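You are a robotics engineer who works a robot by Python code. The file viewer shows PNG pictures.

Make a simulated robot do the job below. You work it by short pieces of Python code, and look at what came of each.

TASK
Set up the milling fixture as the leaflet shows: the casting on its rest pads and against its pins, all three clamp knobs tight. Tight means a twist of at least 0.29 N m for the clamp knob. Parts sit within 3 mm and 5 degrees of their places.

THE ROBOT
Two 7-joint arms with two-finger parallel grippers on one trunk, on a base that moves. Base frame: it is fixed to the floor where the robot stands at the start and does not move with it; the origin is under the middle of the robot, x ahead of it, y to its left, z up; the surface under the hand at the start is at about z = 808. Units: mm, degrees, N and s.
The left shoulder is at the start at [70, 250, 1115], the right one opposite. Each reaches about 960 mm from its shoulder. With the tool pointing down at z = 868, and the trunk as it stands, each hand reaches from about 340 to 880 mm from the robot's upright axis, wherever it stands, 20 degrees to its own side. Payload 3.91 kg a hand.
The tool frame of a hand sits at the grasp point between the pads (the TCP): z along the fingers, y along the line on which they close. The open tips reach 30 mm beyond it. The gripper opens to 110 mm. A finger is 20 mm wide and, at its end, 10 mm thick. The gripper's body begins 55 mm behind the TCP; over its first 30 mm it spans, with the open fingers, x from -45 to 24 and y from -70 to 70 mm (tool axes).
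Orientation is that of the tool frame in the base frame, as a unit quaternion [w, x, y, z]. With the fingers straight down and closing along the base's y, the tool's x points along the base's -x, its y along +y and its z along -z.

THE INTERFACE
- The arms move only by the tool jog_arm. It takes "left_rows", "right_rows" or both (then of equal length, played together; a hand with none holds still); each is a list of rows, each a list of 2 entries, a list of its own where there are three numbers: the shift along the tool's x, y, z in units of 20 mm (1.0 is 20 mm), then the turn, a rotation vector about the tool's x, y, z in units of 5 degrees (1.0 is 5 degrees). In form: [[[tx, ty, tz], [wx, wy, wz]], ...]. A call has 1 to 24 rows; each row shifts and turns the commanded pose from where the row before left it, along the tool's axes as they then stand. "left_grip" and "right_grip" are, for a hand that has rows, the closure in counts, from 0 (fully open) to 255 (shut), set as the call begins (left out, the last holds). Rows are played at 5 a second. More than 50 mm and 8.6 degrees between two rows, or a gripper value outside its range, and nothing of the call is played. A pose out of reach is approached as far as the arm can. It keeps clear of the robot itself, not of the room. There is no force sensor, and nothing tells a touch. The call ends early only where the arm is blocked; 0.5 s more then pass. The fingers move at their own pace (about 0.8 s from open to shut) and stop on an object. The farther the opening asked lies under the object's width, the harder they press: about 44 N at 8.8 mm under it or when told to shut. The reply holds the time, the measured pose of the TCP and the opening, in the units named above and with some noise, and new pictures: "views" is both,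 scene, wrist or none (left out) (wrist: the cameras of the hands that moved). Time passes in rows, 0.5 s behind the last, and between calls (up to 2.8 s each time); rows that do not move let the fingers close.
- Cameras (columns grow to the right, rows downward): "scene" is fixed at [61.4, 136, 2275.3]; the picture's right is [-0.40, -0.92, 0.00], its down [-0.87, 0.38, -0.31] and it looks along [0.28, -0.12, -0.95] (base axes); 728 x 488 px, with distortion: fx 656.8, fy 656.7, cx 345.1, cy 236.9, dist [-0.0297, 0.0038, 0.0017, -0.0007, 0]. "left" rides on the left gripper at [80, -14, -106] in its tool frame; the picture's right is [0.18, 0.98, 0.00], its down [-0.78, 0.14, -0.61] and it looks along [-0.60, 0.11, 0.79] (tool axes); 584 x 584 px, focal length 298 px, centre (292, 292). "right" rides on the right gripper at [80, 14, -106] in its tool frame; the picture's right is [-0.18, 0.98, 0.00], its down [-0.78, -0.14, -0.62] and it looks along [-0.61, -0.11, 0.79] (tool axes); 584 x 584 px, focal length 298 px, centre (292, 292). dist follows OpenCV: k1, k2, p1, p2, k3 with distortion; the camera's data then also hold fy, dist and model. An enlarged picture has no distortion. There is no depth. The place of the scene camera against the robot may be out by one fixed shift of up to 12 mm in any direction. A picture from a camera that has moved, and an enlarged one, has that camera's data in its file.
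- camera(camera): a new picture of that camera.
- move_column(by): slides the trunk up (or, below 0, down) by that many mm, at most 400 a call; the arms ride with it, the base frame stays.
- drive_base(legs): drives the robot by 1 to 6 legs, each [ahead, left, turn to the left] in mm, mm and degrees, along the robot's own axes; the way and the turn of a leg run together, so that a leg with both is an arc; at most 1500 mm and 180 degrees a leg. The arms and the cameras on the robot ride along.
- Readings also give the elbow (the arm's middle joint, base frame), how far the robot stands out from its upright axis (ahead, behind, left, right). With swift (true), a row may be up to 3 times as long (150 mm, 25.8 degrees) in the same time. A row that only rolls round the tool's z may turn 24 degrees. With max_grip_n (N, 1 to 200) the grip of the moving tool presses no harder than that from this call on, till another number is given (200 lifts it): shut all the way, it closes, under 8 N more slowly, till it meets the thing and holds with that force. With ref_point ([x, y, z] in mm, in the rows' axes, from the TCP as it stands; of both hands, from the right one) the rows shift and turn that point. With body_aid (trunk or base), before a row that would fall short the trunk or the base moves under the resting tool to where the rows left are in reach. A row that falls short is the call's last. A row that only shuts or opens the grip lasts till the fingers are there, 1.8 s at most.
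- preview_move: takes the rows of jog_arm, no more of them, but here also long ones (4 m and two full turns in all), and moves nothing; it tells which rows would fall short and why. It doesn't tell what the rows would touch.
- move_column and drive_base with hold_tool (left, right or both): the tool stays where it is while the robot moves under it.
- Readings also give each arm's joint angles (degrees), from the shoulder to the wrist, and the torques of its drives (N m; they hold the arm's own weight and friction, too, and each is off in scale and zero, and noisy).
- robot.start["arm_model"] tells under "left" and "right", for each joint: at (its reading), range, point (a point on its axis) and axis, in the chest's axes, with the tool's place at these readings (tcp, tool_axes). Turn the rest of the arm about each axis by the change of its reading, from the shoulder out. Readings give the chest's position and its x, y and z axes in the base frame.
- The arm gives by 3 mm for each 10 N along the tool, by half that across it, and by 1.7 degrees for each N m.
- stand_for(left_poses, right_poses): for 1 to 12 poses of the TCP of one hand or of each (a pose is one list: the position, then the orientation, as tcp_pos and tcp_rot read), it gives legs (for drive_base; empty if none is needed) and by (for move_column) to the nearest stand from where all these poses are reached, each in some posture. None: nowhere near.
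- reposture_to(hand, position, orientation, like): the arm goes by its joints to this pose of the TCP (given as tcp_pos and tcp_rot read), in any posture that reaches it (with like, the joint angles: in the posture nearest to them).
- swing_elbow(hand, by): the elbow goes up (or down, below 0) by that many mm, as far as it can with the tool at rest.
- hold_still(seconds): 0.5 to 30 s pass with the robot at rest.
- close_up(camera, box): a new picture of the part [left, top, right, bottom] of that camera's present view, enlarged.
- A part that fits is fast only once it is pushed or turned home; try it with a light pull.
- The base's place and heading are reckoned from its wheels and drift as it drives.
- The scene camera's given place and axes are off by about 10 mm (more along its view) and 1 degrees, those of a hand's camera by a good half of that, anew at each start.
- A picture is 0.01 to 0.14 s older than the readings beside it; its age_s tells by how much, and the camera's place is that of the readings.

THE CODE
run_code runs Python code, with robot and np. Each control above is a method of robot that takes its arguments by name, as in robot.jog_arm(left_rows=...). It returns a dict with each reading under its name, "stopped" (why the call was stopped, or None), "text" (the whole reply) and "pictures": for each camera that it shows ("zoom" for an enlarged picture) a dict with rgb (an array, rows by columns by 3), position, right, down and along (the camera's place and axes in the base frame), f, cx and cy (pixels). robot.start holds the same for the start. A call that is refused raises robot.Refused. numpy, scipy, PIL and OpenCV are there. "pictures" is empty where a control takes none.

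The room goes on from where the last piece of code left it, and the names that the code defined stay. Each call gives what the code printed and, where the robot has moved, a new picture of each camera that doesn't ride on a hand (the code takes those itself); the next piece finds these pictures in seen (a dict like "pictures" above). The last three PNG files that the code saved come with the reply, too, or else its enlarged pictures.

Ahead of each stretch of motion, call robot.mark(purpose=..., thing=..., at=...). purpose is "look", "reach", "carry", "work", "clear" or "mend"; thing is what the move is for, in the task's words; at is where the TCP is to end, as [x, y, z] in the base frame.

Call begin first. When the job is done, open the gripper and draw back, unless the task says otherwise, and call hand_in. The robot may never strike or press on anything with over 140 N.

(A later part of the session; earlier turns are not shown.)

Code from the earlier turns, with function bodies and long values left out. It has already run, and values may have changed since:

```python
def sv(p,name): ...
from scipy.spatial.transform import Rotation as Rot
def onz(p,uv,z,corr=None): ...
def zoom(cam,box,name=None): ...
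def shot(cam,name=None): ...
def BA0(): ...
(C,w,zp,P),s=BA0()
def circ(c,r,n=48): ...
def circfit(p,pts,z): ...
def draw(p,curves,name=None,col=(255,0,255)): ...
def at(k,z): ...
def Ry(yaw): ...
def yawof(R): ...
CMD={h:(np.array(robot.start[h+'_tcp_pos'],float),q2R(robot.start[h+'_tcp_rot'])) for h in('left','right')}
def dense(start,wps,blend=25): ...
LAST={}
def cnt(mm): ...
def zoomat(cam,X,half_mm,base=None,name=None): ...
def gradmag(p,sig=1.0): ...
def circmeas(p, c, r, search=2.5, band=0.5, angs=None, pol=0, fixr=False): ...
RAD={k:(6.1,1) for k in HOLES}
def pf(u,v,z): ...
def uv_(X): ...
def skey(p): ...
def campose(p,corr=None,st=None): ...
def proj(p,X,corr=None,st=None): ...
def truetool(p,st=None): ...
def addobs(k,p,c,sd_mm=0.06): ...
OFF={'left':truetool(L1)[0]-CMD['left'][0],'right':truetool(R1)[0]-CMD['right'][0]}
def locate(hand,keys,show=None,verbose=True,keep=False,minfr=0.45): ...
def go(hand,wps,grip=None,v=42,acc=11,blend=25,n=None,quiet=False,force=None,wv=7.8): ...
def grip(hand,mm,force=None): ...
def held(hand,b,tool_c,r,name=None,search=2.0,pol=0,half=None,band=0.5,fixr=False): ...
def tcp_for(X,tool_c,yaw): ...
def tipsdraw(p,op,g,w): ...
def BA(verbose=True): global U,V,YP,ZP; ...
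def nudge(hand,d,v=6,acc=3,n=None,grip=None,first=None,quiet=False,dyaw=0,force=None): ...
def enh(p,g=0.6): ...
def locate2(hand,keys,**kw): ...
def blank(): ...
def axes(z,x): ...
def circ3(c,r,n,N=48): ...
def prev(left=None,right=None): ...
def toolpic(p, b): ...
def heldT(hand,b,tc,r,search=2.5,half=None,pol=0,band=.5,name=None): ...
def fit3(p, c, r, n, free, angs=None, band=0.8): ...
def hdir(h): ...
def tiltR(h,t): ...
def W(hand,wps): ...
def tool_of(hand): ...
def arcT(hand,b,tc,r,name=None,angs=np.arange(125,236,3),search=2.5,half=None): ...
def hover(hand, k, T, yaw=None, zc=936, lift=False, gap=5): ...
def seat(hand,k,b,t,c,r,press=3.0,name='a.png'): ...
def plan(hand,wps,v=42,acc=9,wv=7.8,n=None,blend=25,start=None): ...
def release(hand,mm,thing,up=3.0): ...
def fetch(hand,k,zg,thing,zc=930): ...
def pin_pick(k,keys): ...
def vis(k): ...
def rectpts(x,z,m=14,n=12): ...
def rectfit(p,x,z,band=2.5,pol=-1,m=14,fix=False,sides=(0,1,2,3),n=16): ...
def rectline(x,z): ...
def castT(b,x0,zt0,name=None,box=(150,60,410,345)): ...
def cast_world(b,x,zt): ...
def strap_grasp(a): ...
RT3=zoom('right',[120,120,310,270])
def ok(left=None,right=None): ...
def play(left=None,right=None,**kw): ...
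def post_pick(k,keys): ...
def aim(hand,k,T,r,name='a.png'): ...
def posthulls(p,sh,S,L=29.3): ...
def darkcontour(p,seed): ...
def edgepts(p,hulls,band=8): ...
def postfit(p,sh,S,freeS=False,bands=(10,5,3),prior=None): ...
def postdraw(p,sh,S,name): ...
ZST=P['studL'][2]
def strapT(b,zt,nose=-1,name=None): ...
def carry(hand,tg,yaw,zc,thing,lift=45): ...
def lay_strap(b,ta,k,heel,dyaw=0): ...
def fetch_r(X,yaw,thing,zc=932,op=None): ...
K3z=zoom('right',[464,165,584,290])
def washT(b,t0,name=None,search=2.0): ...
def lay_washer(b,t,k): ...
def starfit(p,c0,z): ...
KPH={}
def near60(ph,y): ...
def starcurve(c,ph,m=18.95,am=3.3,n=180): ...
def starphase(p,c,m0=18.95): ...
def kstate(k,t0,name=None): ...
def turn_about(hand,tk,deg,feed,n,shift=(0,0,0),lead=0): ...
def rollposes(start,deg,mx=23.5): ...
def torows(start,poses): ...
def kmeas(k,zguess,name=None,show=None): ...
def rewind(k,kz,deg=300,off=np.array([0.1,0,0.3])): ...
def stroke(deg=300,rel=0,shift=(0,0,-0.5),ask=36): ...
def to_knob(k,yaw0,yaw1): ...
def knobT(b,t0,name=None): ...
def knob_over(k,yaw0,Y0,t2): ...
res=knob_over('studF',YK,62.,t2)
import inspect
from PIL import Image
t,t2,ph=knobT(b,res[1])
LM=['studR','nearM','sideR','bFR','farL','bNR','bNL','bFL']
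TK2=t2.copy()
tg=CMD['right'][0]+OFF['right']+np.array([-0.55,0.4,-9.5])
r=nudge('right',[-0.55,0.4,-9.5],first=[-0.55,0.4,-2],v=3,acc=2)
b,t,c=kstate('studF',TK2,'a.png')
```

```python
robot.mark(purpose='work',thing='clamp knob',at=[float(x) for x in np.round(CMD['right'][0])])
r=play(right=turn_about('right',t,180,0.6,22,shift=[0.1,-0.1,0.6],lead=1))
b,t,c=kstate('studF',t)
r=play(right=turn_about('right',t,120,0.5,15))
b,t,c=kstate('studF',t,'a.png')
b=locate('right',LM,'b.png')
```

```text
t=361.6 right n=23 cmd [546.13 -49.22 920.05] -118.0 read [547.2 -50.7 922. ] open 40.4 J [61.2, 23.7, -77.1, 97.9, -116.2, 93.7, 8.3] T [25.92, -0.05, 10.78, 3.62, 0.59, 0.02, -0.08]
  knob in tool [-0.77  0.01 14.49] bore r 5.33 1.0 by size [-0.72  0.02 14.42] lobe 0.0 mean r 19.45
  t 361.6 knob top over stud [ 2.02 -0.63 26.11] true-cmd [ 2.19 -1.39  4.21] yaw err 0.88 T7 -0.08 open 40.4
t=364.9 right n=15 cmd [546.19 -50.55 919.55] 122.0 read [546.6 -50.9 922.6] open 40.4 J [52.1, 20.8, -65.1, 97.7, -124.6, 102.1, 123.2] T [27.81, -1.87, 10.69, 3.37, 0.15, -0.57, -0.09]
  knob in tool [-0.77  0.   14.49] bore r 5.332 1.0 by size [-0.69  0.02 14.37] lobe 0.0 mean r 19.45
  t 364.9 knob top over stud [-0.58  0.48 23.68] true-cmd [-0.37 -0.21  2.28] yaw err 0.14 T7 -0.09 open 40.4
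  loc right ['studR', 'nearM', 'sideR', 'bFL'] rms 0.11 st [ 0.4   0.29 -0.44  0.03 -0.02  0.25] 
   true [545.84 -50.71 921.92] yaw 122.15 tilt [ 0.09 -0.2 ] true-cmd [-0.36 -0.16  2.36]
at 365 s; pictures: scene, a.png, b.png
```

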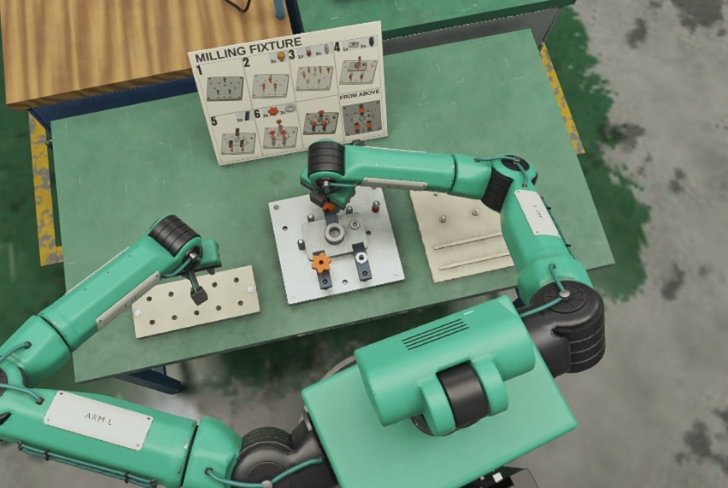

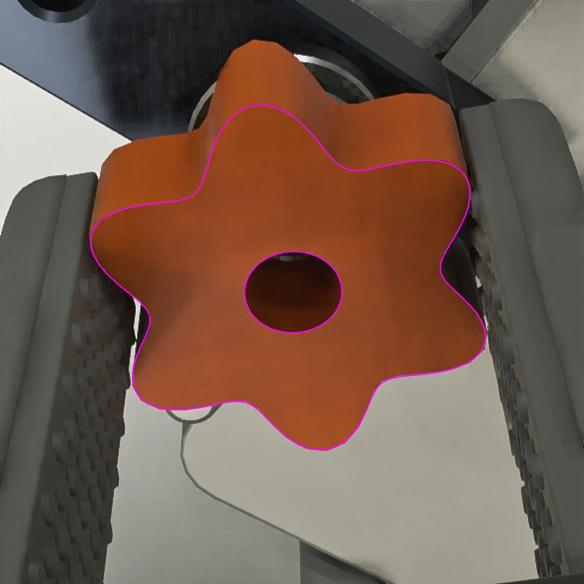

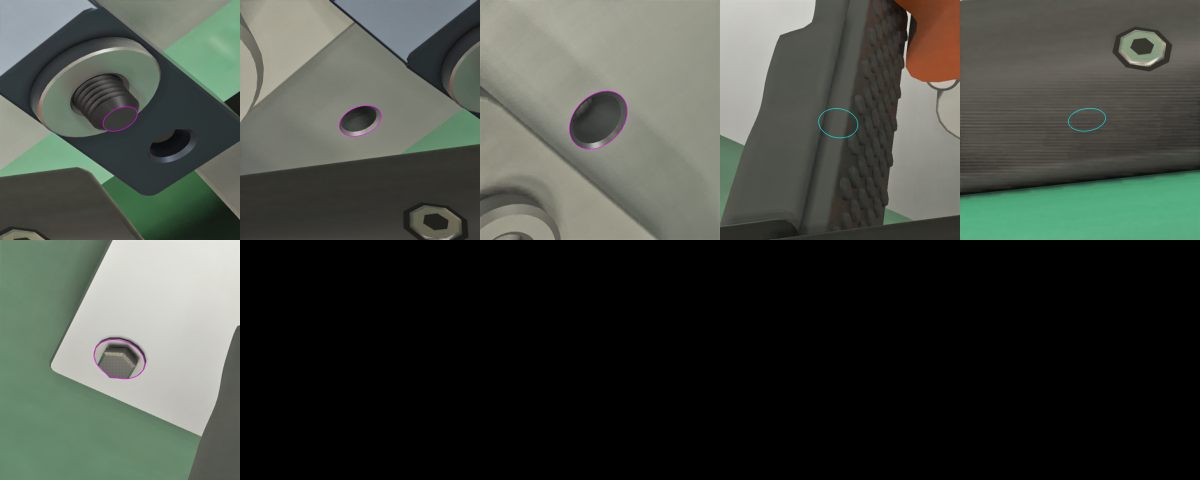

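```python
r=nudge('right',[0,0,4.0],v=4,acc=4)
b,t,c=kstate('studF',t)
b,kz,ph,rel=kmeas('studF',c[2],'a.png')
```

```text
t=365.5 right n=2 cmd [546.19 -50.55 923.55] 122.0 read [546.6 -50.9 922.6] open 40.4 J [52.1, 20.9, -65.1, 98.0, -124.6, 102.2, 123.5] T [33.05, -2.3, 13.37, 5.78, 0.85, -0.09, 0.03]
  knob in tool [-0.77 -0.   14.49] bore r 5.331 1.0 by size [-0.7   0.01 14.39] lobe 0.0 mean r 19.45
  t 365.5 knob top over stud [-0.58  0.53 23.7 ] true-cmd [-0.39 -0.17 -1.7 ] yaw err -0.05 T7 0.03 open 40.4
  t=365.5 top over stud 24.87 miss 0.28 r 5.284 m 19.30 lobe 2.0 rel 0.0 | tcp-axis [-0.17 -0.07] tool z 13.42 true-cmd [-0.36 -0.15 -1.61] yawerr -0.05 j7 123.5 T7 0.03 open 40.4
at 366 s; pictures: scene, a.png
```

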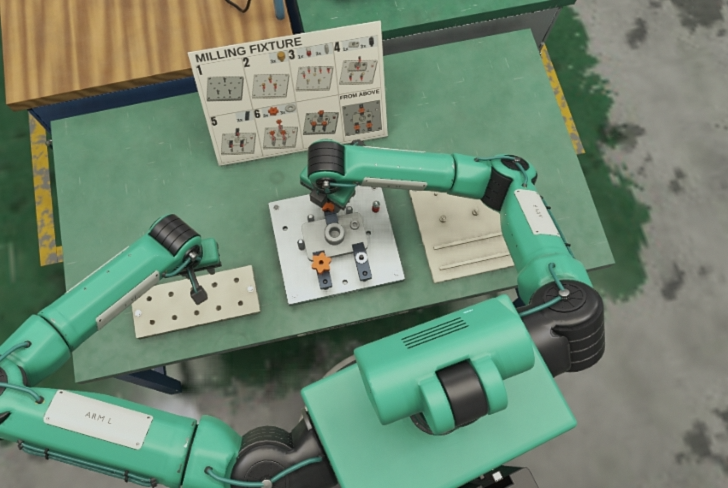

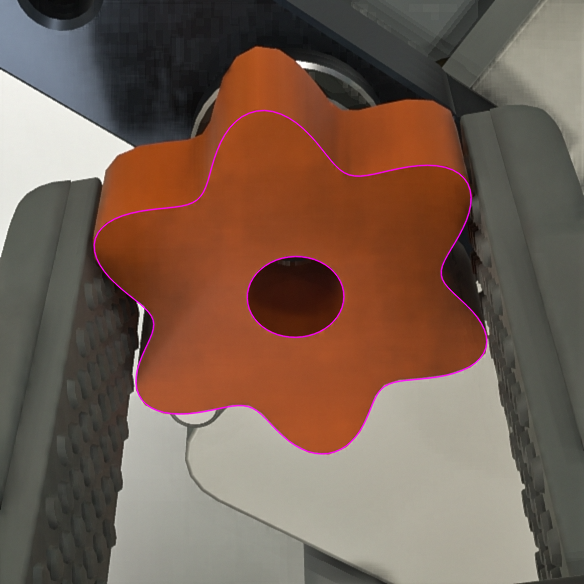

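```python
robot.mark(purpose='work',thing='clamp knob',at=[float(x) for x in np.round(CMD['right'][0])])
kz=ZST+24.1
rewind('studF',kz,off=np.array([0.1,-0.2,0.3]))
b,kz_,ph,rel=kmeas('studF',kz,'a.png')
print(LAST['right_joint angles'])
```

```text
t=369.6 top over stud 23.75 miss 0.11 r 5.330 m 19.50 lobe 2.0 rel -0.1 | tcp-axis [-0.82  0.89] tool z 15.65 true-cmd [-0.72  0.69  2.6 ] yawerr 0.12 j7 -166.2 T7 -0.05 open 53.4
[78.2, 24.2, -98.8, 97.9, -103.0, 78.3, -166.2]
at 370 s; pictures: scene, a.png
```

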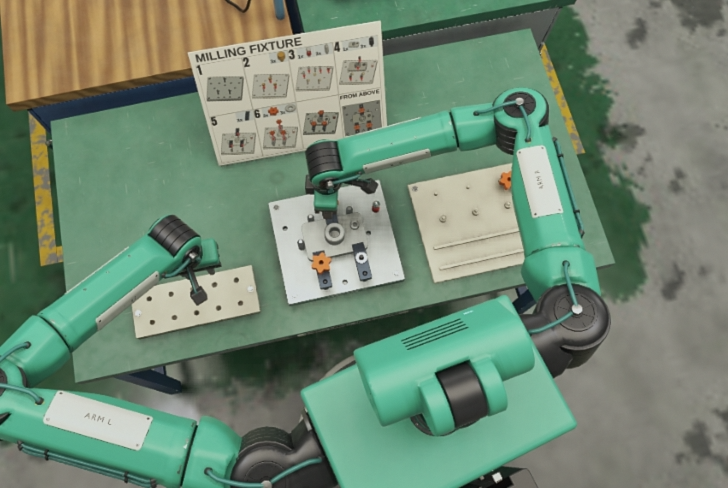

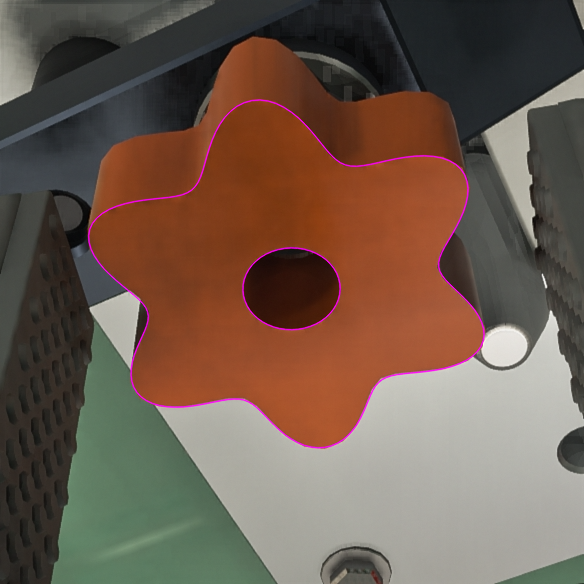

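```python
print(LAST['text'])
print(CMD['right'][0])
b=locate('right',LM,'b.png')
b,kz_,ph,rel=kmeas('studF',kz)
```

```text
t: 369.6
left_tcp_pos: [491.1, 260.8, 998.8]
left_tcp_rot: [0.0, 0.107, 0.994, -0.001]
left_opening: 35.5
left_joint angles: [105.4, 52.8, -122.9, 119.2, -91.9, 67.5, -128.2]
left_joint torques: [19.72, -2.15, 9.38, -0.84, 0.08, 0.07, 0.08]
left_elbow: [318.3, 558.0, 1330.4]
right_tcp_pos: [546.5, -50.4, 923.8]
right_tcp_rot: [-0.001, -0.516, 0.856, -0.001]
right_opening: 53.4
right_joint angles: [78.2, 24.2, -98.8, 97.9, -103.0, 78.3, -166.2]
right_joint torques: [31.46, 0.16, 12.13, 0.72, 0.07, 0.28, -0.05]
right_elbow: [434.0, -394.7, 1193.6]
right joints allow a turn about the tool's z of: [360.0, 0.0]
trunk travel left (down, up): [-710.0, 230.0]
robot x, y, heading: [1.9, 0.8, -0.2]
stands out: [606.0, 290.0, 642.0, 466.0]
chest position: [4.5, 1.6, 1273.1]
chest axes: [[1.0, 0.0, -0.004], [0.0, 1.0, -0.0008], [0.004, 0.0008, 1.0]]
[545.9  -50.43 920.46]
  loc right ['nearM', 'sideR', 'bFR', 'farL'] rms 0.08 st [ 0.59 -0.56 -1.7   0.37  0.05 -0.13] 
   true [545.38 -50.08 922.77] yaw 62.12 tilt [-0.13  0.05] true-cmd [-0.52  0.35  2.32]
  t=369.6 top over stud 23.26 miss 0.21 r 5.341 m 19.50 lobe 2.0 rel -0.1 | tcp-axis [-0.62  0.54] tool z 15.86 true-cmd [-0.52  0.34  2.32] yawerr 0.12 j7 -166.2 T7 -0.05 open 53.4
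at 370 s; pictures: b.png
```

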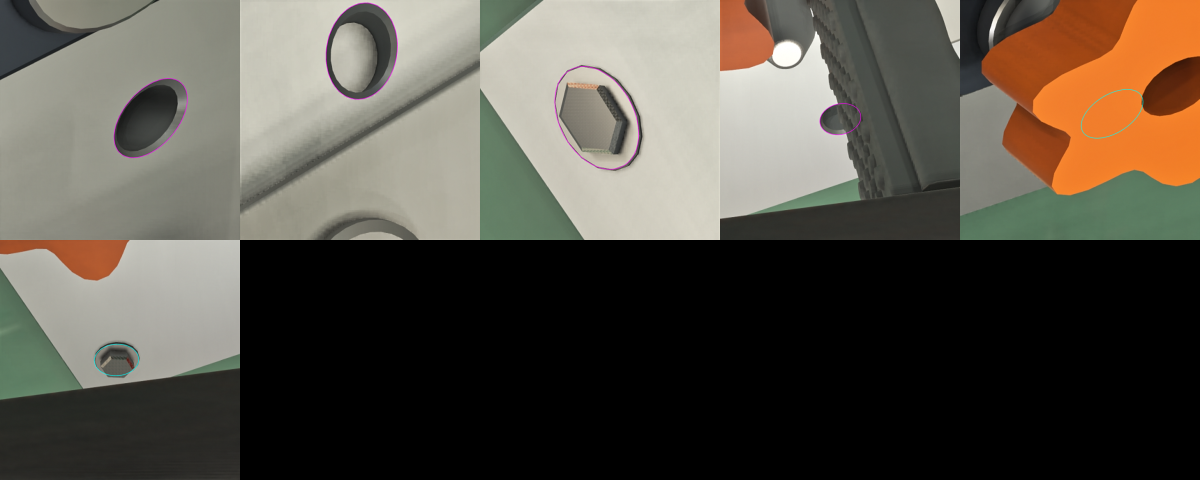

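```python
stroke(300,0,shift=(0.5,-0.4,-1.5))
b,kz_,ph,rel=kmeas('studF',kz-1.5,'a.png'); print(LAST['right_tcp_pos'],CMD['right'][0],LAST['right_joint torques'])
```

```text
t=373.1 top over stud 23.46 miss 0.17 r 5.287 m 19.30 lobe 2.5 rel 0.3 | tcp-axis [-0.59  0.89] tool z 14.22 true-cmd [-0.99  1.09  2.38] yawerr 0.23 j7 123.8 T7 -0.04 open 39.9
[546.1, -49.8, 920.5] [546.4  -50.83 918.96] [30.06, 0.46, 12.71, 2.5, -0.77, 0.2, -0.04]
at 373 s; pictures: scene, a.png
```

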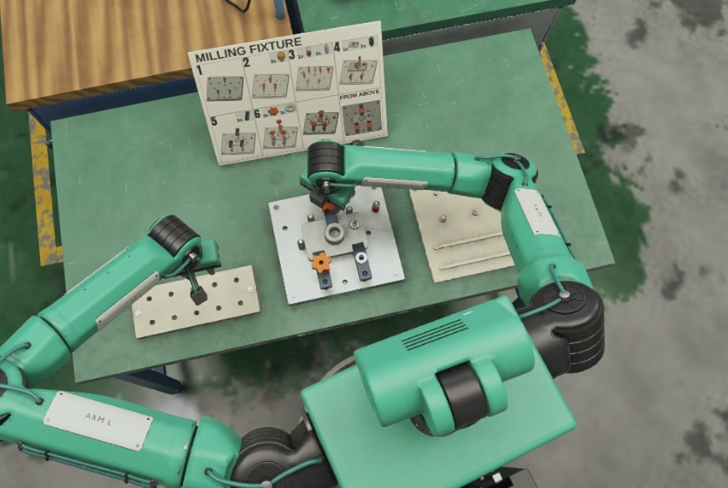

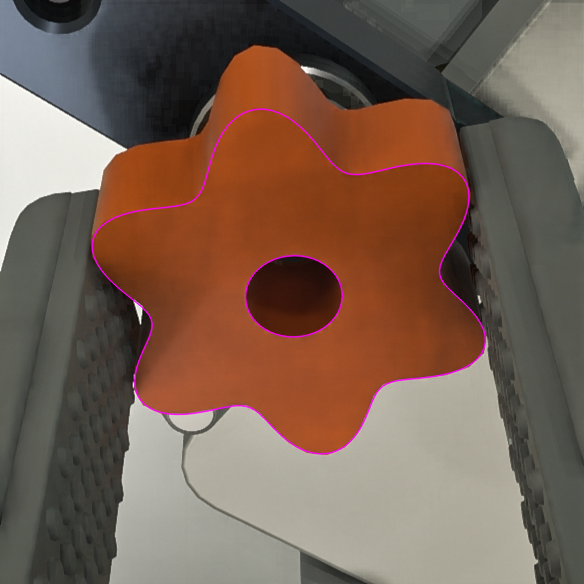

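```python
def ksize(k,t0):
    b=locate('right',[x for x in LM if x!=k],verbose=False); t,t2,ph=knobT(b,t0); c=b['o']+b['Rt']@t2; print('   by size top',c-P[k],'read z - t2z',round(LAST['right_tcp_pos'][2]-t2[2]-ZST,2)); return t2
t2=ksize('studF',[0,0,15.0])
kz=ZST+22.4
rewind('studF',kz-1.5,off=np.array([-0.2,0.1,0.3]))
b,kz_,ph,rel=kmeas('studF',kz); print(LAST['right_tcp_pos'],CMD['right'][0])
stroke(300,0,shift=(0,0,-0.5))
b,kz_,ph,rel=kmeas('studF',kz-1.2,'a.png'); print(LAST['right_tcp_pos'],CMD['right'][0],LAST['right_joint torques'])
t2=ksize('studF',[0,0,14.0])
```

```text
knob in tool [ 0.53  0.04 15.  ] bore r 5.324 1.0 by size [ 0.48  0.03 15.07] lobe 0.0 mean r 19.45
   by size top [-0.39  0.44 22.6 ] read z - t2z 21.77
  t=377.2 top over stud 22.60 miss 0.35 r 5.320 m 19.40 lobe 2.0 rel -0.0 | tcp-axis [-0.69  0.34] tool z 13.32 true-cmd [-0.89  0.44  2.32] yawerr 0.01 j7 -166.1 T7 -0.02 open 53.0
[546.4, -50.4, 919.2] [546.2  -50.73 917.26]
  t=381.0 top over stud 22.20 miss 0.32 r 5.287 m 19.30 lobe 2.0 rel -0.1 | tcp-axis [-0.32  0.08] tool z 12.8 true-cmd [-0.52  0.18  1.9 ] yawerr 0.08 j7 123.9 T7 -0.07 open 40.2
[546.0, -51.5, 917.8] [546.2  -50.73 916.76] [28.48, 0.44, 11.22, 3.34, 0.05, 0.2, -0.07]
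  knob in tool [-0.62 -0.02 14.  ] bore r 5.342 1.0 by size [-0.39  0.01 13.65] lobe 0.0 mean r 19.55
   by size top [-0.52  0.39 21.34] read z - t2z 20.49
at 381 s; pictures: scene, a.png
```

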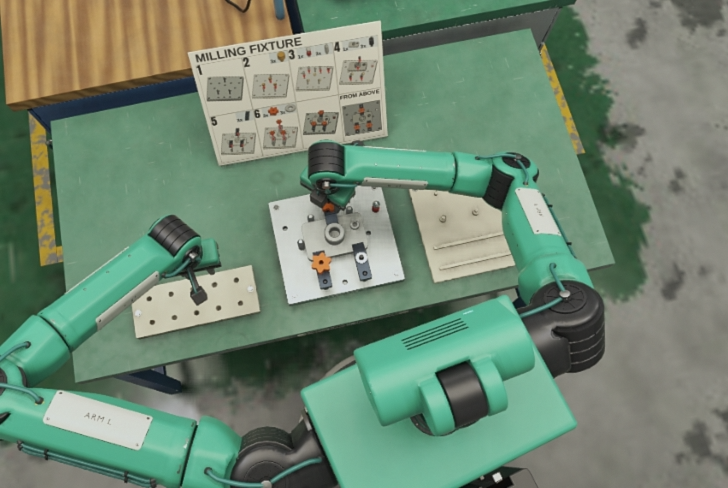

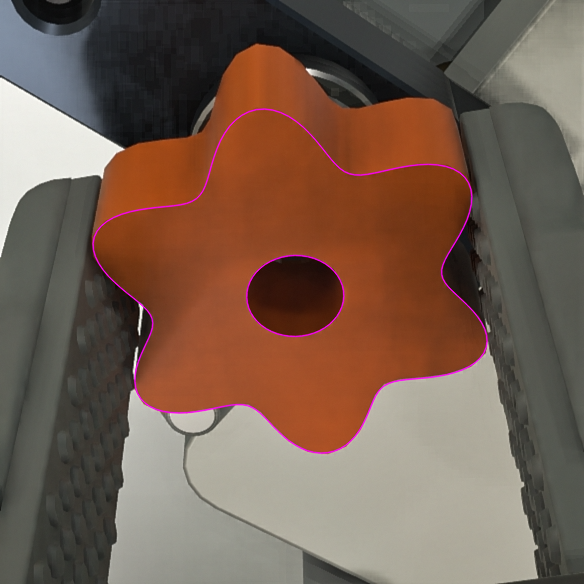

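```python
kz=ZST+21.35
rewind('studF',kz-1.5,off=np.array([-0.2,0.1,0.3]))
b,kz_,ph,rel=kmeas('studF',kz); print(LAST['right_tcp_pos'],CMD['right'][0])
stroke(300,0,shift=(0,0,-0.3))
b,kz_,ph,rel=kmeas('studF',kz-1.2,'a.png'); print(LAST['right_tcp_pos'],CMD['right'][0],LAST['right_joint torques'])
t2=ksize('studF',[0,0,14.0])
```

```text
t=385.0 top over stud 21.45 miss 0.33 r 5.325 m 19.50 lobe 2.0 rel -0.3 | tcp-axis [-0.39 -0.52] tool z 13.33 true-cmd [-0.59 -0.42  2.23] yawerr 0.31 j7 -166.5 T7 0.06 open 53.2
[545.7, -51.9, 917.5] [546.2  -50.73 916.21]
  t=389.5 top over stud 21.10 miss 0.24 r 5.282 m 19.30 lobe 2.0 rel -0.1 | tcp-axis [-0.28  0.24] tool z 12.3 true-cmd [-0.48  0.34  1.15] yawerr 0.13 j7 123.9 T7 -0.05 open 40.6
[546.4, -51.4, 917.5] [546.2  -50.73 915.91] [30.31, -0.99, 12.12, 5.14, 0.43, 0.1, -0.05]
  knob in tool [-0.83 -0.06 14.  ] bore r 5.359 1.0 by size [-0.32  0.02 13.24] lobe 0.0 mean r 19.55
   by size top [-0.49  0.48 20.18] read z - t2z 20.61
at 390 s; pictures: scene, a.png
```

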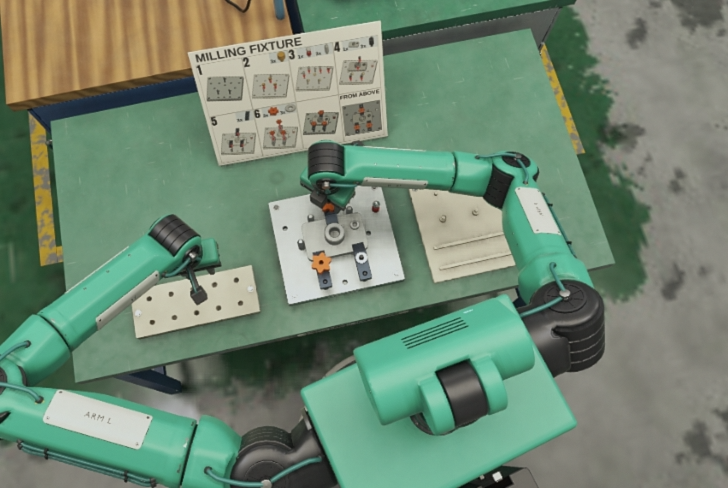

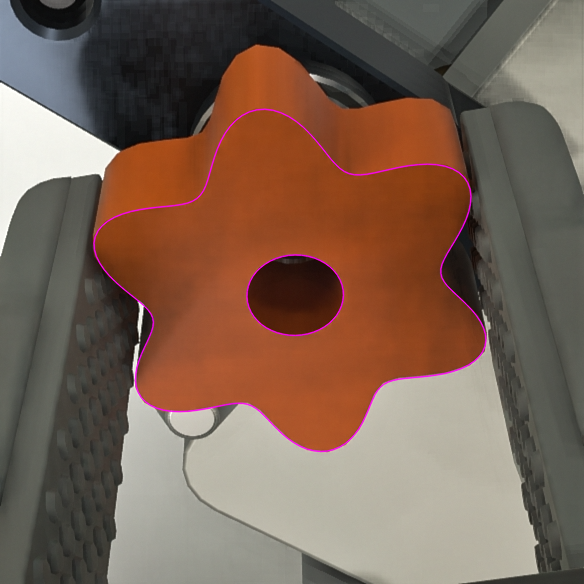

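```python
kz=ZST+20.2
rewind('studF',kz-1.0,off=np.array([-0.2,0.1,0.3]))
b,kz_,ph,rel=kmeas('studF',kz); print(LAST['right_tcp_pos'],CMD['right'][0])
stroke(120,0,shift=(0,0,-0.3))
def T7():
    return LAST['right_joint torques'][6]
def yawread():
    w,x,y,z=LAST['right_tcp_rot']; R=Rot.from_quat([x,y,z,w]).as_matrix(); return (yawof(R)-yawof(CMD['right'][1])+180)%360-180
def snug(maxdeg,step=15,lim=0.25):
    done=0
    while True:
        print('   turned',done,'T7',T7(),'yawerr',round(yawread(),2),'open',LAST['right_opening'],'j7',LAST['right_joint angles'][6])
        if abs(T7())>lim or done>=maxdeg: return done
        play(right=rollposes(CMD['right'],step),quiet=True); done+=step
d=snug(180)
b,kz_,ph,rel=kmeas('studF',kz-0.8,'a.png'); t2=ksize('studF',[0,0,14.0])
```

```text
t=394.2 top over stud 19.74 miss 0.13 r 5.326 m 19.50 lobe 2.0 rel 0.1 | tcp-axis [0.03 1.02] tool z 14.05 true-cmd [-0.17  1.12  1.89] yawerr -0.07 j7 -166.0 T7 -0.04 open 52.7
[546.6, -50.2, 918.6] [546.2  -50.73 915.56]
   turned 0 T7 -0.1 yawerr -0.31 open 40.2 j7 -48.0
   turned 15 T7 0.03 yawerr -0.01 open 40.2 j7 -33.6
   turned 30 T7 -0.05 yawerr -0.06 open 40.2 j7 -18.9
   turned 45 T7 -0.09 yawerr -0.24 open 40.2 j7 -4.3
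   turned 60 T7 -0.06 yawerr -0.15 open 40.2 j7 10.2
   turned 75 T7 0.05 yawerr -0.23 open 40.2 j7 24.8
   turned 90 T7 0.1 yawerr 0.05 open 40.1 j7 38.8
   turned 105 T7 -0.01 yawerr 0.25 open 40.1 j7 53.1
   turned 120 T7 0.03 yawerr 0.29 open 40.2 j7 67.4
   turned 135 T7 0.18 yawerr 0.37 open 40.2 j7 81.6
   turned 150 T7 0.34 yawerr 0.71 open 40.2 j7 95.5
  t=404.7 top over stud 20.21 miss 0.45 r 5.270 m 19.30 lobe -26.5 rel 0.8 | tcp-axis [-1.22  0.28] tool z 12.82 true-cmd [-1.42  0.38  1.44] yawerr 0.74 j7 95.5 T7 0.34 open 40.2
  knob in tool [ 0.33  0.03 14.  ] bore r 5.323 1.0 by size [ 0.27  0.02 14.1 ] lobe 1.0 mean r 19.45
   by size top [-0.89  0.14 18.94] read z - t2z 18.75
at 405 s; pictures: scene, a.png
```

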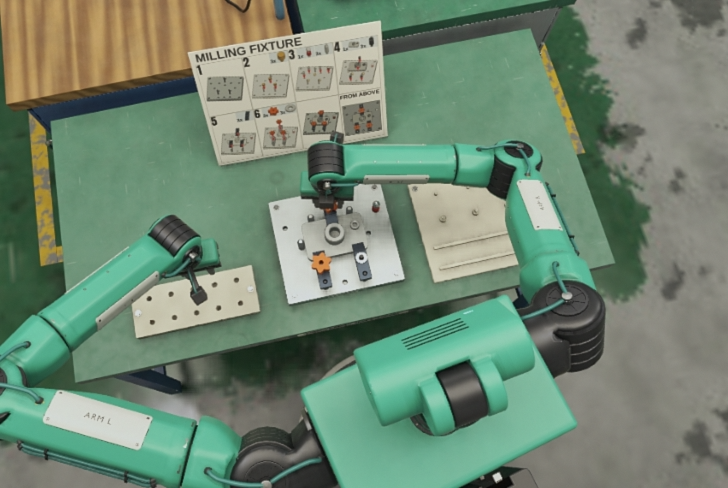

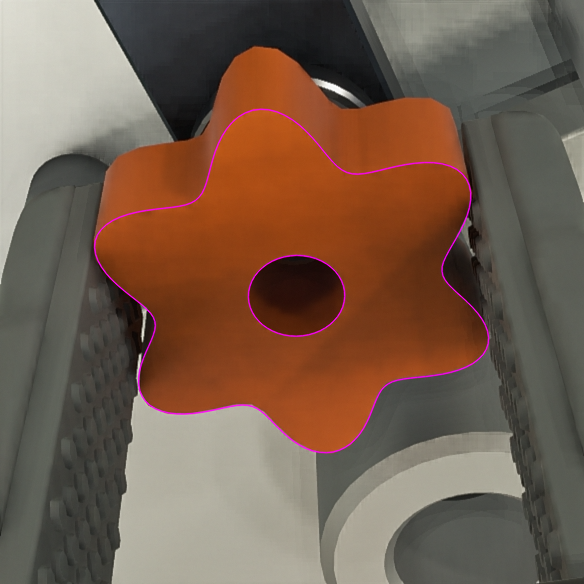

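```python
play(right=rollposes(CMD['right'],20),quiet=True)
b,kz_,ph,rel=kmeas('studF',kz-1.0,'a.png'); t2=ksize('studF',[0,0,14.0]); print(yawread(),LAST['right_joint torques'])
```

```text
t=405.4 top over stud 19.99 miss 0.29 r 5.288 m 19.30 lobe 20.0 rel 6.6 | tcp-axis [-0.25  0.02] tool z 13.56 true-cmd [-0.45  0.12  1.96] yawerr 1.41 j7 113.7 T7 0.58 open 41.1
  knob in tool [-0.16  0.05 14.  ] bore r 5.305 1.0 by size [-0.5   0.   14.52] lobe 6.5 mean r 19.35
   by size top [-0.29  0.34 19.2 ] read z - t2z 18.62
1.3319174465804338 [30.51, 0.41, 13.32, 3.43, -0.17, -0.26, 0.58]
at 405 s; pictures: scene, a.png
```

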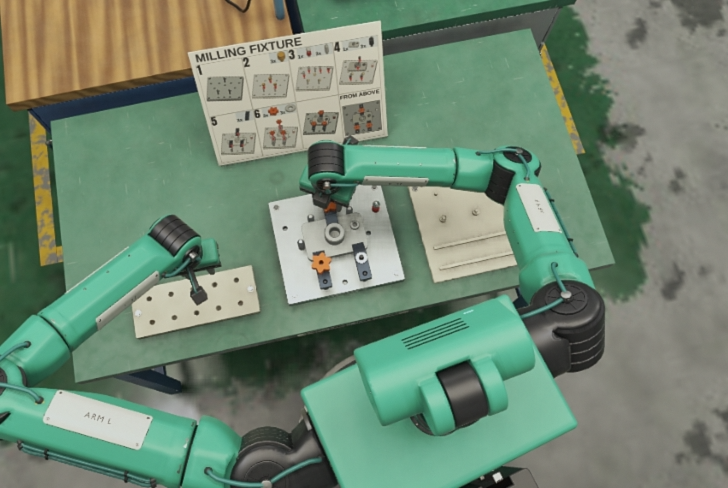

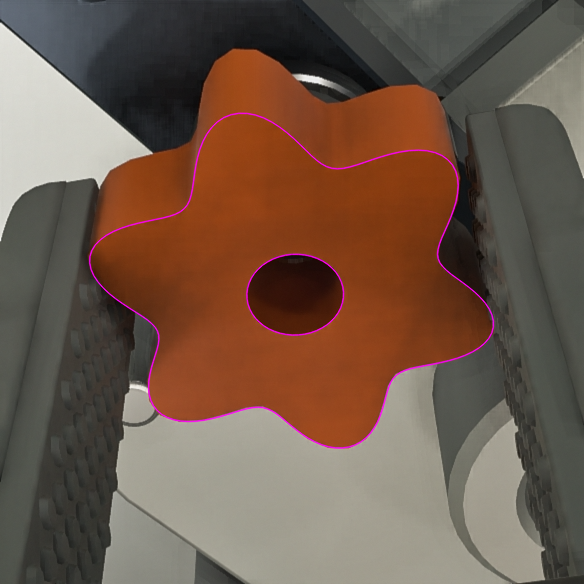

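```python
KF=(kz_,ph)
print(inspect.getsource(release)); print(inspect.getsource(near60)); print(KPH)
import glob,os
print(sorted(glob.glob('*.png'),key=os.path.getmtime)[-40:])
z=zoom('scene',[440,120,600,280],'s.png')
l=shot('left','l.png')
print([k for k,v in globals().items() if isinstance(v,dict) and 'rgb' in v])
```

```text
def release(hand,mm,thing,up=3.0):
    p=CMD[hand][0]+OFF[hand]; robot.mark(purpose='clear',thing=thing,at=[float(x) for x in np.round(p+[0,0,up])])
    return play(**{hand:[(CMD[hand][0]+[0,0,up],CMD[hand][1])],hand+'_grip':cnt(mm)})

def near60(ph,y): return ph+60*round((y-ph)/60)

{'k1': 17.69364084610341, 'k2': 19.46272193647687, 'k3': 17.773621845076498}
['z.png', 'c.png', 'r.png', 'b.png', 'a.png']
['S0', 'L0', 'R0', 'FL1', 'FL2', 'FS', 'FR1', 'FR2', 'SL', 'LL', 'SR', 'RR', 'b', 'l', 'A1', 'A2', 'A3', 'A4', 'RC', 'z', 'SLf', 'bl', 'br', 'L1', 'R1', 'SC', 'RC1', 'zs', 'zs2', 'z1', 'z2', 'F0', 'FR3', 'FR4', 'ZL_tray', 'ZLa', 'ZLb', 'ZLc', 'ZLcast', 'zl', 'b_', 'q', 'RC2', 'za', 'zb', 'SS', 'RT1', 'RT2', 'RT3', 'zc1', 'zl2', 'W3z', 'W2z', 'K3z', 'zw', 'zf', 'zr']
at 405 s; pictures: s.png, l.png
```

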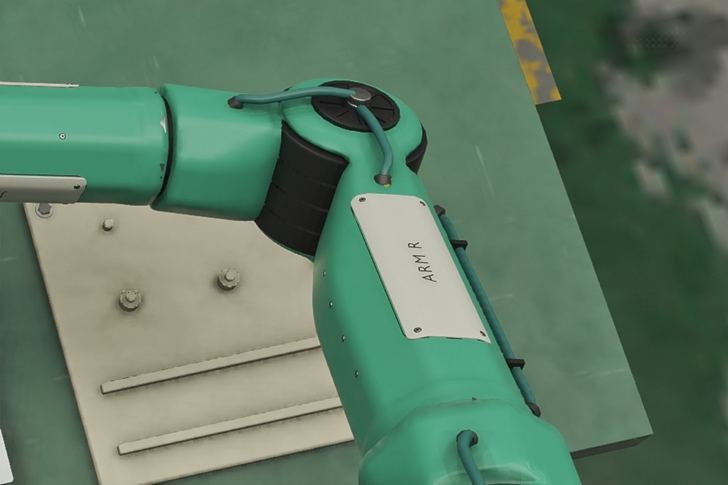

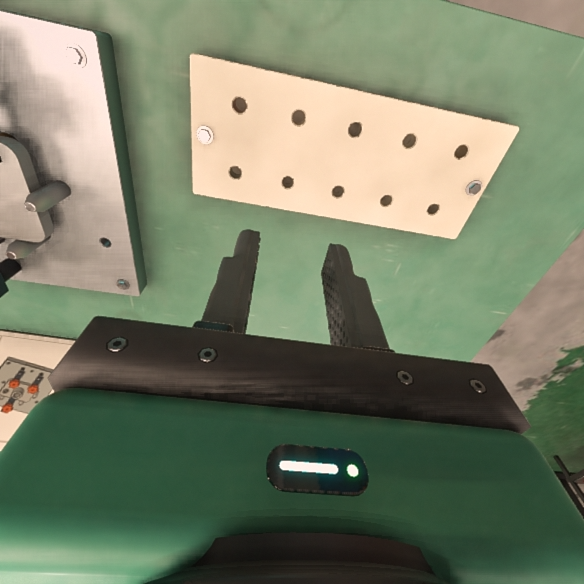

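```python
YK=near60(KPH['k3'],-100); R=Ry(YK)
def fing(X,R,op,dz=30):
    out=[]
    for s in (1,-1):
        out.append(np.array([X+R@np.array([a,s*(op/2+b_),dz]) for a,b_ in [(-10,0),(10,0),(10,10),(-10,10)]]))
    return out
X=at('k3',851.0)
draw(K3z,fing(X,R,56)+[starcurve(P['k3'],KPH['k3'],19.45)],'a.png')
for n in ['RT1','RT2','RT3']:
    print(n,proj(globals()[n],P['k3']))
im=draw(RT3,fing(X,R,56)); Image.fromarray(im).resize((1168,1168)).save('b.png')
```

```text
RT1 [455.07 621.92]
RT2 [-687.32  772.81]
RT3 [150.86 811.7 ]
at 405 s; pictures: a.png, b.png
```

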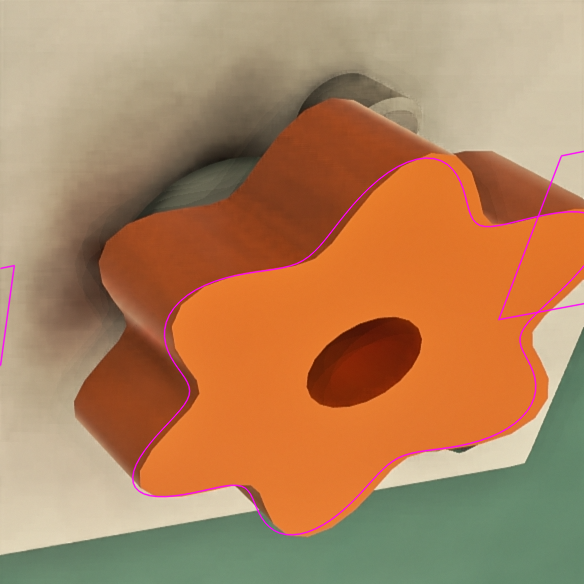

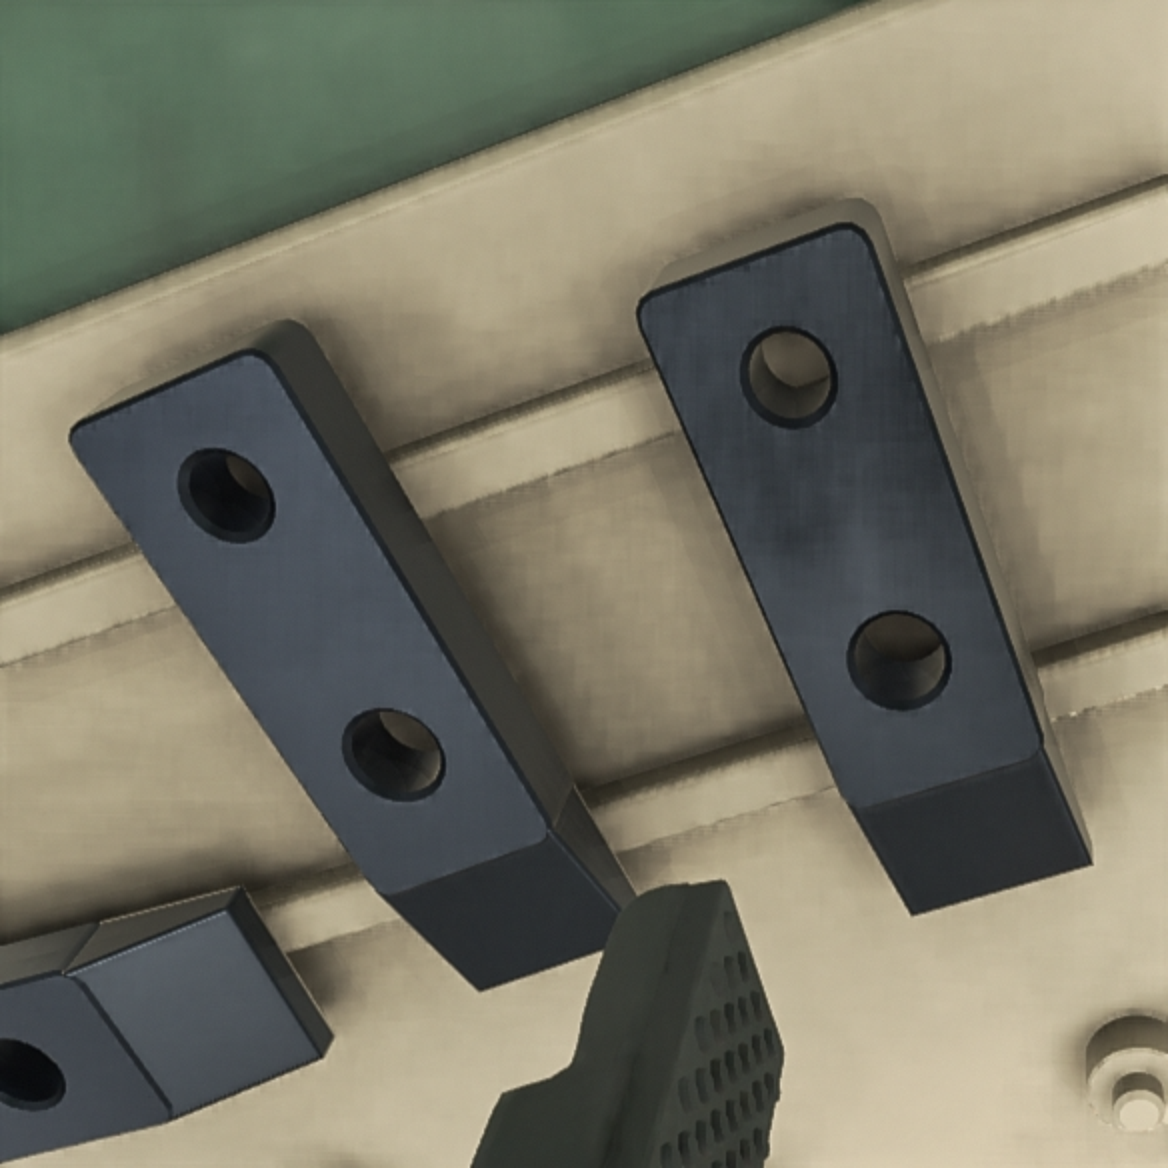

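```python
for zz in (815,820,825): print(zz,(onz(K3z,np.array([395,110.]),zz)-X)@R)
pg=(onz(K3z,np.array([395,110.]),820)-X)@R
assert abs(pg[0])>17 or abs(pg[1])<14
release('right',56,'clamp knob',up=0)
b,kz_,ph,rel=kmeas('studF',KF[0],'a.png'); KF=(kz_,ph)
OFF['right']=np.array([-0.6,-0.3,0.6])
y0=yawof(CMD['right'][1])-360; print(y0,YK)
r=to_knob('k3',y0,YK)
br=tool_of('right'); t,t2,ph=knobT(br,br['Rt'].T@(P['k3']-br['o']),'b.png')
sv(br,'c.png')
```

```text
815 [16.25 13.55 36.  ]
820 [18.95  9.75 31.  ]
825 [21.64  5.96 26.  ]
t=406.6 right n=1 cmd [546.2  -50.73 915.26] 132.0 read [545.3 -49.8 917. ] open 56.4 J [54.8, 22.0, -69.6, 97.4, -121.8, 98.6, 115.1] T [28.48, 0.07, 11.36, 3.27, -0.1, -0.08, -0.06]
  t=406.6 top over stud 19.92 miss 0.09 r 5.284 m 19.30 lobe 20.0 rel 8.1 | tcp-axis [-0.56  0.73] tool z 13.69 true-cmd [-0.76  0.83  2.01] yawerr -0.09 j7 115.1 T7 -0.06 open 56.4
-227.99999999999997 -102.22637815492351
20
37.29449138089684 8.105328297890578
t=411.6 right n=20 cmd [ 442.66 -471.97  850.4 ] -102.2 read [ 443.3 -471.6  853.8] open 56.4 J [44.8, 77.5, -74.6, 107.4, -108.6, 65.4, -44.8] T [14.45, 10.46, 11.28, 1.43, 0.01, 0.09, -0.03]
  knob in tool [ 0.37 -0.35 15.63] bore r 5.262 1.0 by size [-0.68 -0.51 17.25] lobe 0.5 mean r 19.25
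at 412 s; pictures: scene, a.png, b.png, c.png
```

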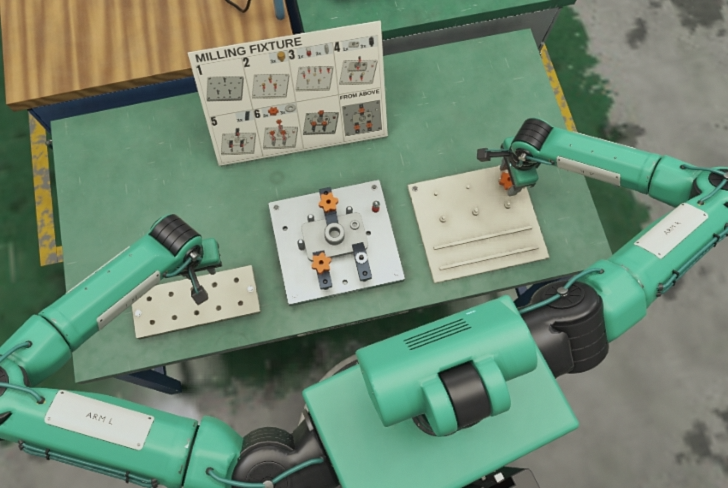

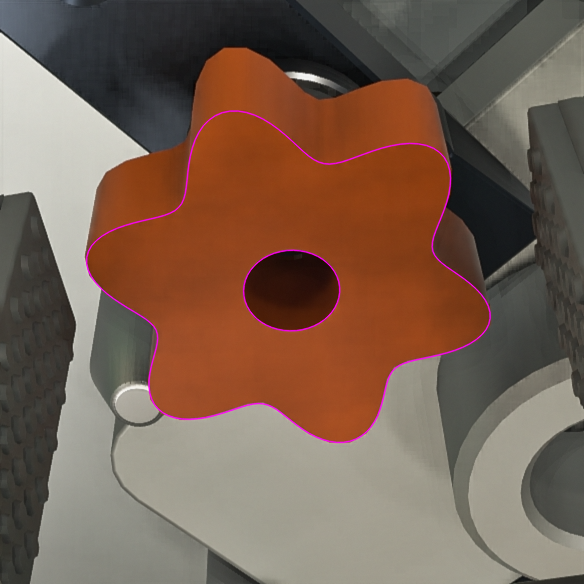

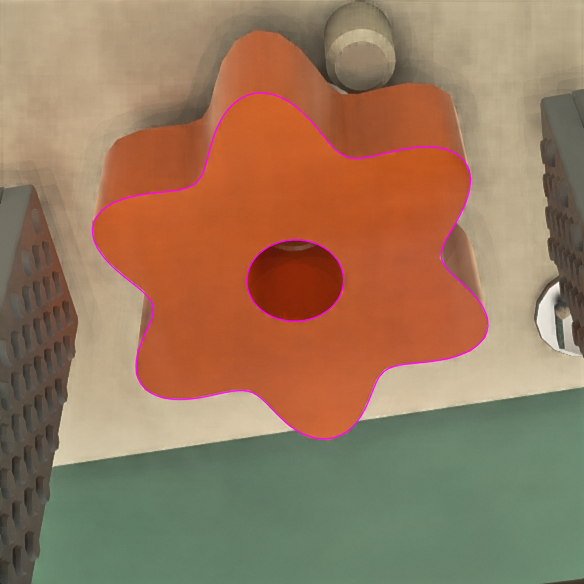

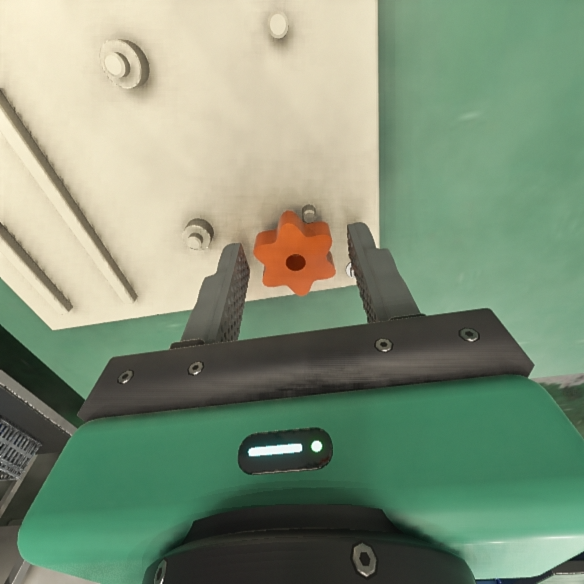

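```python
p,R=CMD['right']
play(right=[(p+R@np.array([t2[0]*.8,t2[1]*.8,t2[2]-14.4]),R)],quiet=True)
LM=['nearM','sideR','bFR','farL','bNR','bNL','bFL']
res=knob_over('studR',YK,80.,np.array([0,0,14.4]))
print(res is None, LAST['right_opening'])
if res is not None: sv(res[0],'c.png')
```

```text
t=413.1 right n=1 cmd [ 442.14 -472.41  847.55] -102.2 read [ 441.9 -472.4  850.4] open 40.3 J [44.4, 77.4, -74.7, 107.3, -109.0, 64.8, -44.8] T [13.42, 11.34, 10.75, 1.08, -0.1, 0.05, -0.14]
  knob in tool [-0.23  0.02 14.4 ] bore r 5.346 1.0 by size [ 0.08  0.07 13.94] lobe 0.0 mean r 19.55
t=417.6 right n=21 cmd [ 442.14 -472.41  951.7 ] -51.2 read [ 442.  -473.   954.3] open 40.3 J [51.2, 83.3, -69.0, 114.8, -101.7, 75.9, -96.6] T [13.52, 9.86, 12.95, 0.43, 0.08, -0.09, 0.03]
Traceback (most recent call last):
  File "code144", line 4, in <module>
    res=knob_over('studR',YK,80.,np.array([0,0,14.4]))
  File "code127", line 10, in knob_over
    ps=plan('right',W('right',[(np.r_[tg[:2],950],Y0,18,36),(tg,Y0,0,16)]),acc=9); play(right=ps)
                                                                                   ~~~~^^^^^^^^^^
  File "code84", line 4, in play
    if max(len(x) for x in(left,right) if x)>3 and not ok(left,right): raise RuntimeError('not in reach')
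                                                       ~~^^^^^^^^^^^^
  File "code83", line 16, in ok
    tx=robot.preview_move(**a)['text']
       ~~~~~~~~~~~~~~~~~~^^^^^
Refused: the rows must be a list of 1 to 24 entries
at 418 s; pictures: scene, 1497_zoom.png
```

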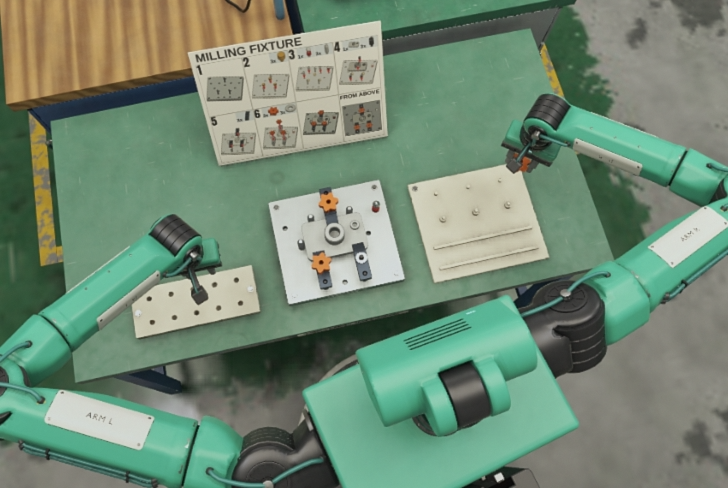

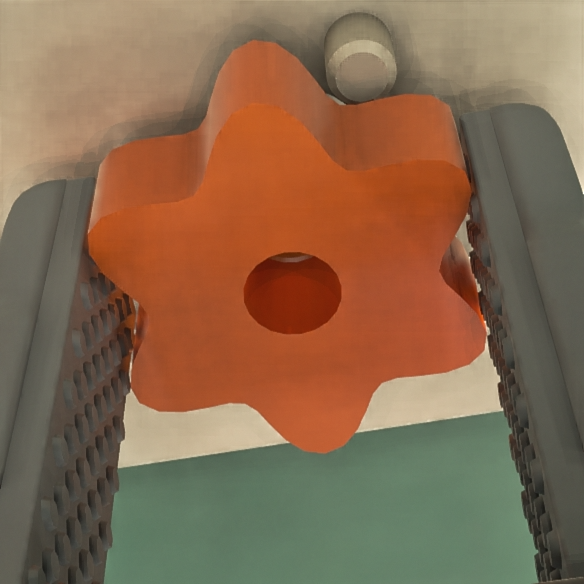

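```python
TK=np.array([-0.1,0.04,14.2]); OFF['right']=np.array([-0.3,0.0,2.2]); Y0=80.
tg=tcp_for(P['studR']+[0,0,4+28],TK,Y0); print(tg)
w=W('right',[(np.r_[tg[:2],950],Y0,18,40),(tg,Y0,0,16)])
ps=plan('right',w,acc=10,wv=8.3); print(len(ps))
if len(ps)>24: ps=plan('right',w,acc=10,wv=8.3,n=24)
rw=np.array(torows(CMD['right'],ps)); print(np.round(np.linalg.norm(rw[:,0],axis=1)*20,1),np.round(np.linalg.norm(rw[:,1],axis=1)*5,1))
print(np.round([p for p,R in ps][-10:],1))
assert np.linalg.norm(rw[:,0],axis=1).max()*20<49 and np.linalg.norm(rw[:,1],axis=1).max()*5<8.55
robot.mark(purpose='carry',thing='clamp knob',at=[float(x) for x in np.round(tg)])
play(right=ps)
print([l for l in LAST['text'].split('\n') if 'allow' in l])
b=locate('right',LM,'b.png'); t,t2,ph=knobT(b,TK,'a.png'); c=b['o']+b['Rt']@t2; print(c-P['studR']); sv(b,'c.png')
```

```text
[405.73 -66.36 929.86]
22
[ 5.5 10.4 16.5 22.1 23.9 23.9 23.9 23.9 23.9 23.9 23.9 23.9 23.9 23.9 23.9 23.9 23.7 20.2  9.2  7.5 13.1  6. ] [1.8 3.3 5.3 7.1 7.7 7.7 7.7 7.7 7.7 7.7 7.7 7.7 7.7 7.7 7.7 7.7 7.6 6.5 4.9 2.4 0.  0. ]
[[ 418.3 -204.2  949.1]
 [ 416.2 -180.4  948.9]
 [ 414.1 -156.6  948.7]
 [ 411.9 -132.8  948.4]
 [ 409.8 -109.3  948.2]
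 [ 408.1  -89.2  948. ]
 [ 407.2  -80.   947.6]
 [ 406.6  -73.   945.1]
 [ 406.   -66.6  933.6]
 [ 406.   -66.4  927.7]]
t=423.0 right n=22 cmd [406.03 -66.36 927.66] 80.0 read [406.3 -68.  927.5] open 40.3 J [64.1, 30.7, -89.0, 121.9, -115.6, 91.5, -169.1] T [24.09, 1.51, 10.84, 2.6, -0.12, 0.11, -0.06]
["right joints allow a turn about the tool's z of: [350.0, -10.0]"]
  loc right ['sideR', 'bFR', 'bNR'] rms 0.08 st [ 0.62  0.36  0.74 -0.02 -0.03  0.05] 
   true [406.08 -66.02 928.41] yaw 79.95 tilt [ 0.05 -0.28] true-cmd [0.06 0.34 0.75]
  knob in tool [-0.09  0.04 14.2 ] bore r 5.327 1.0 by size [-0.08  0.04 14.19] lobe 0.0 mean r 19.55
[ 0.37  0.25 30.56]
at 423 s; pictures: scene, b.png, a.png, c.png
```

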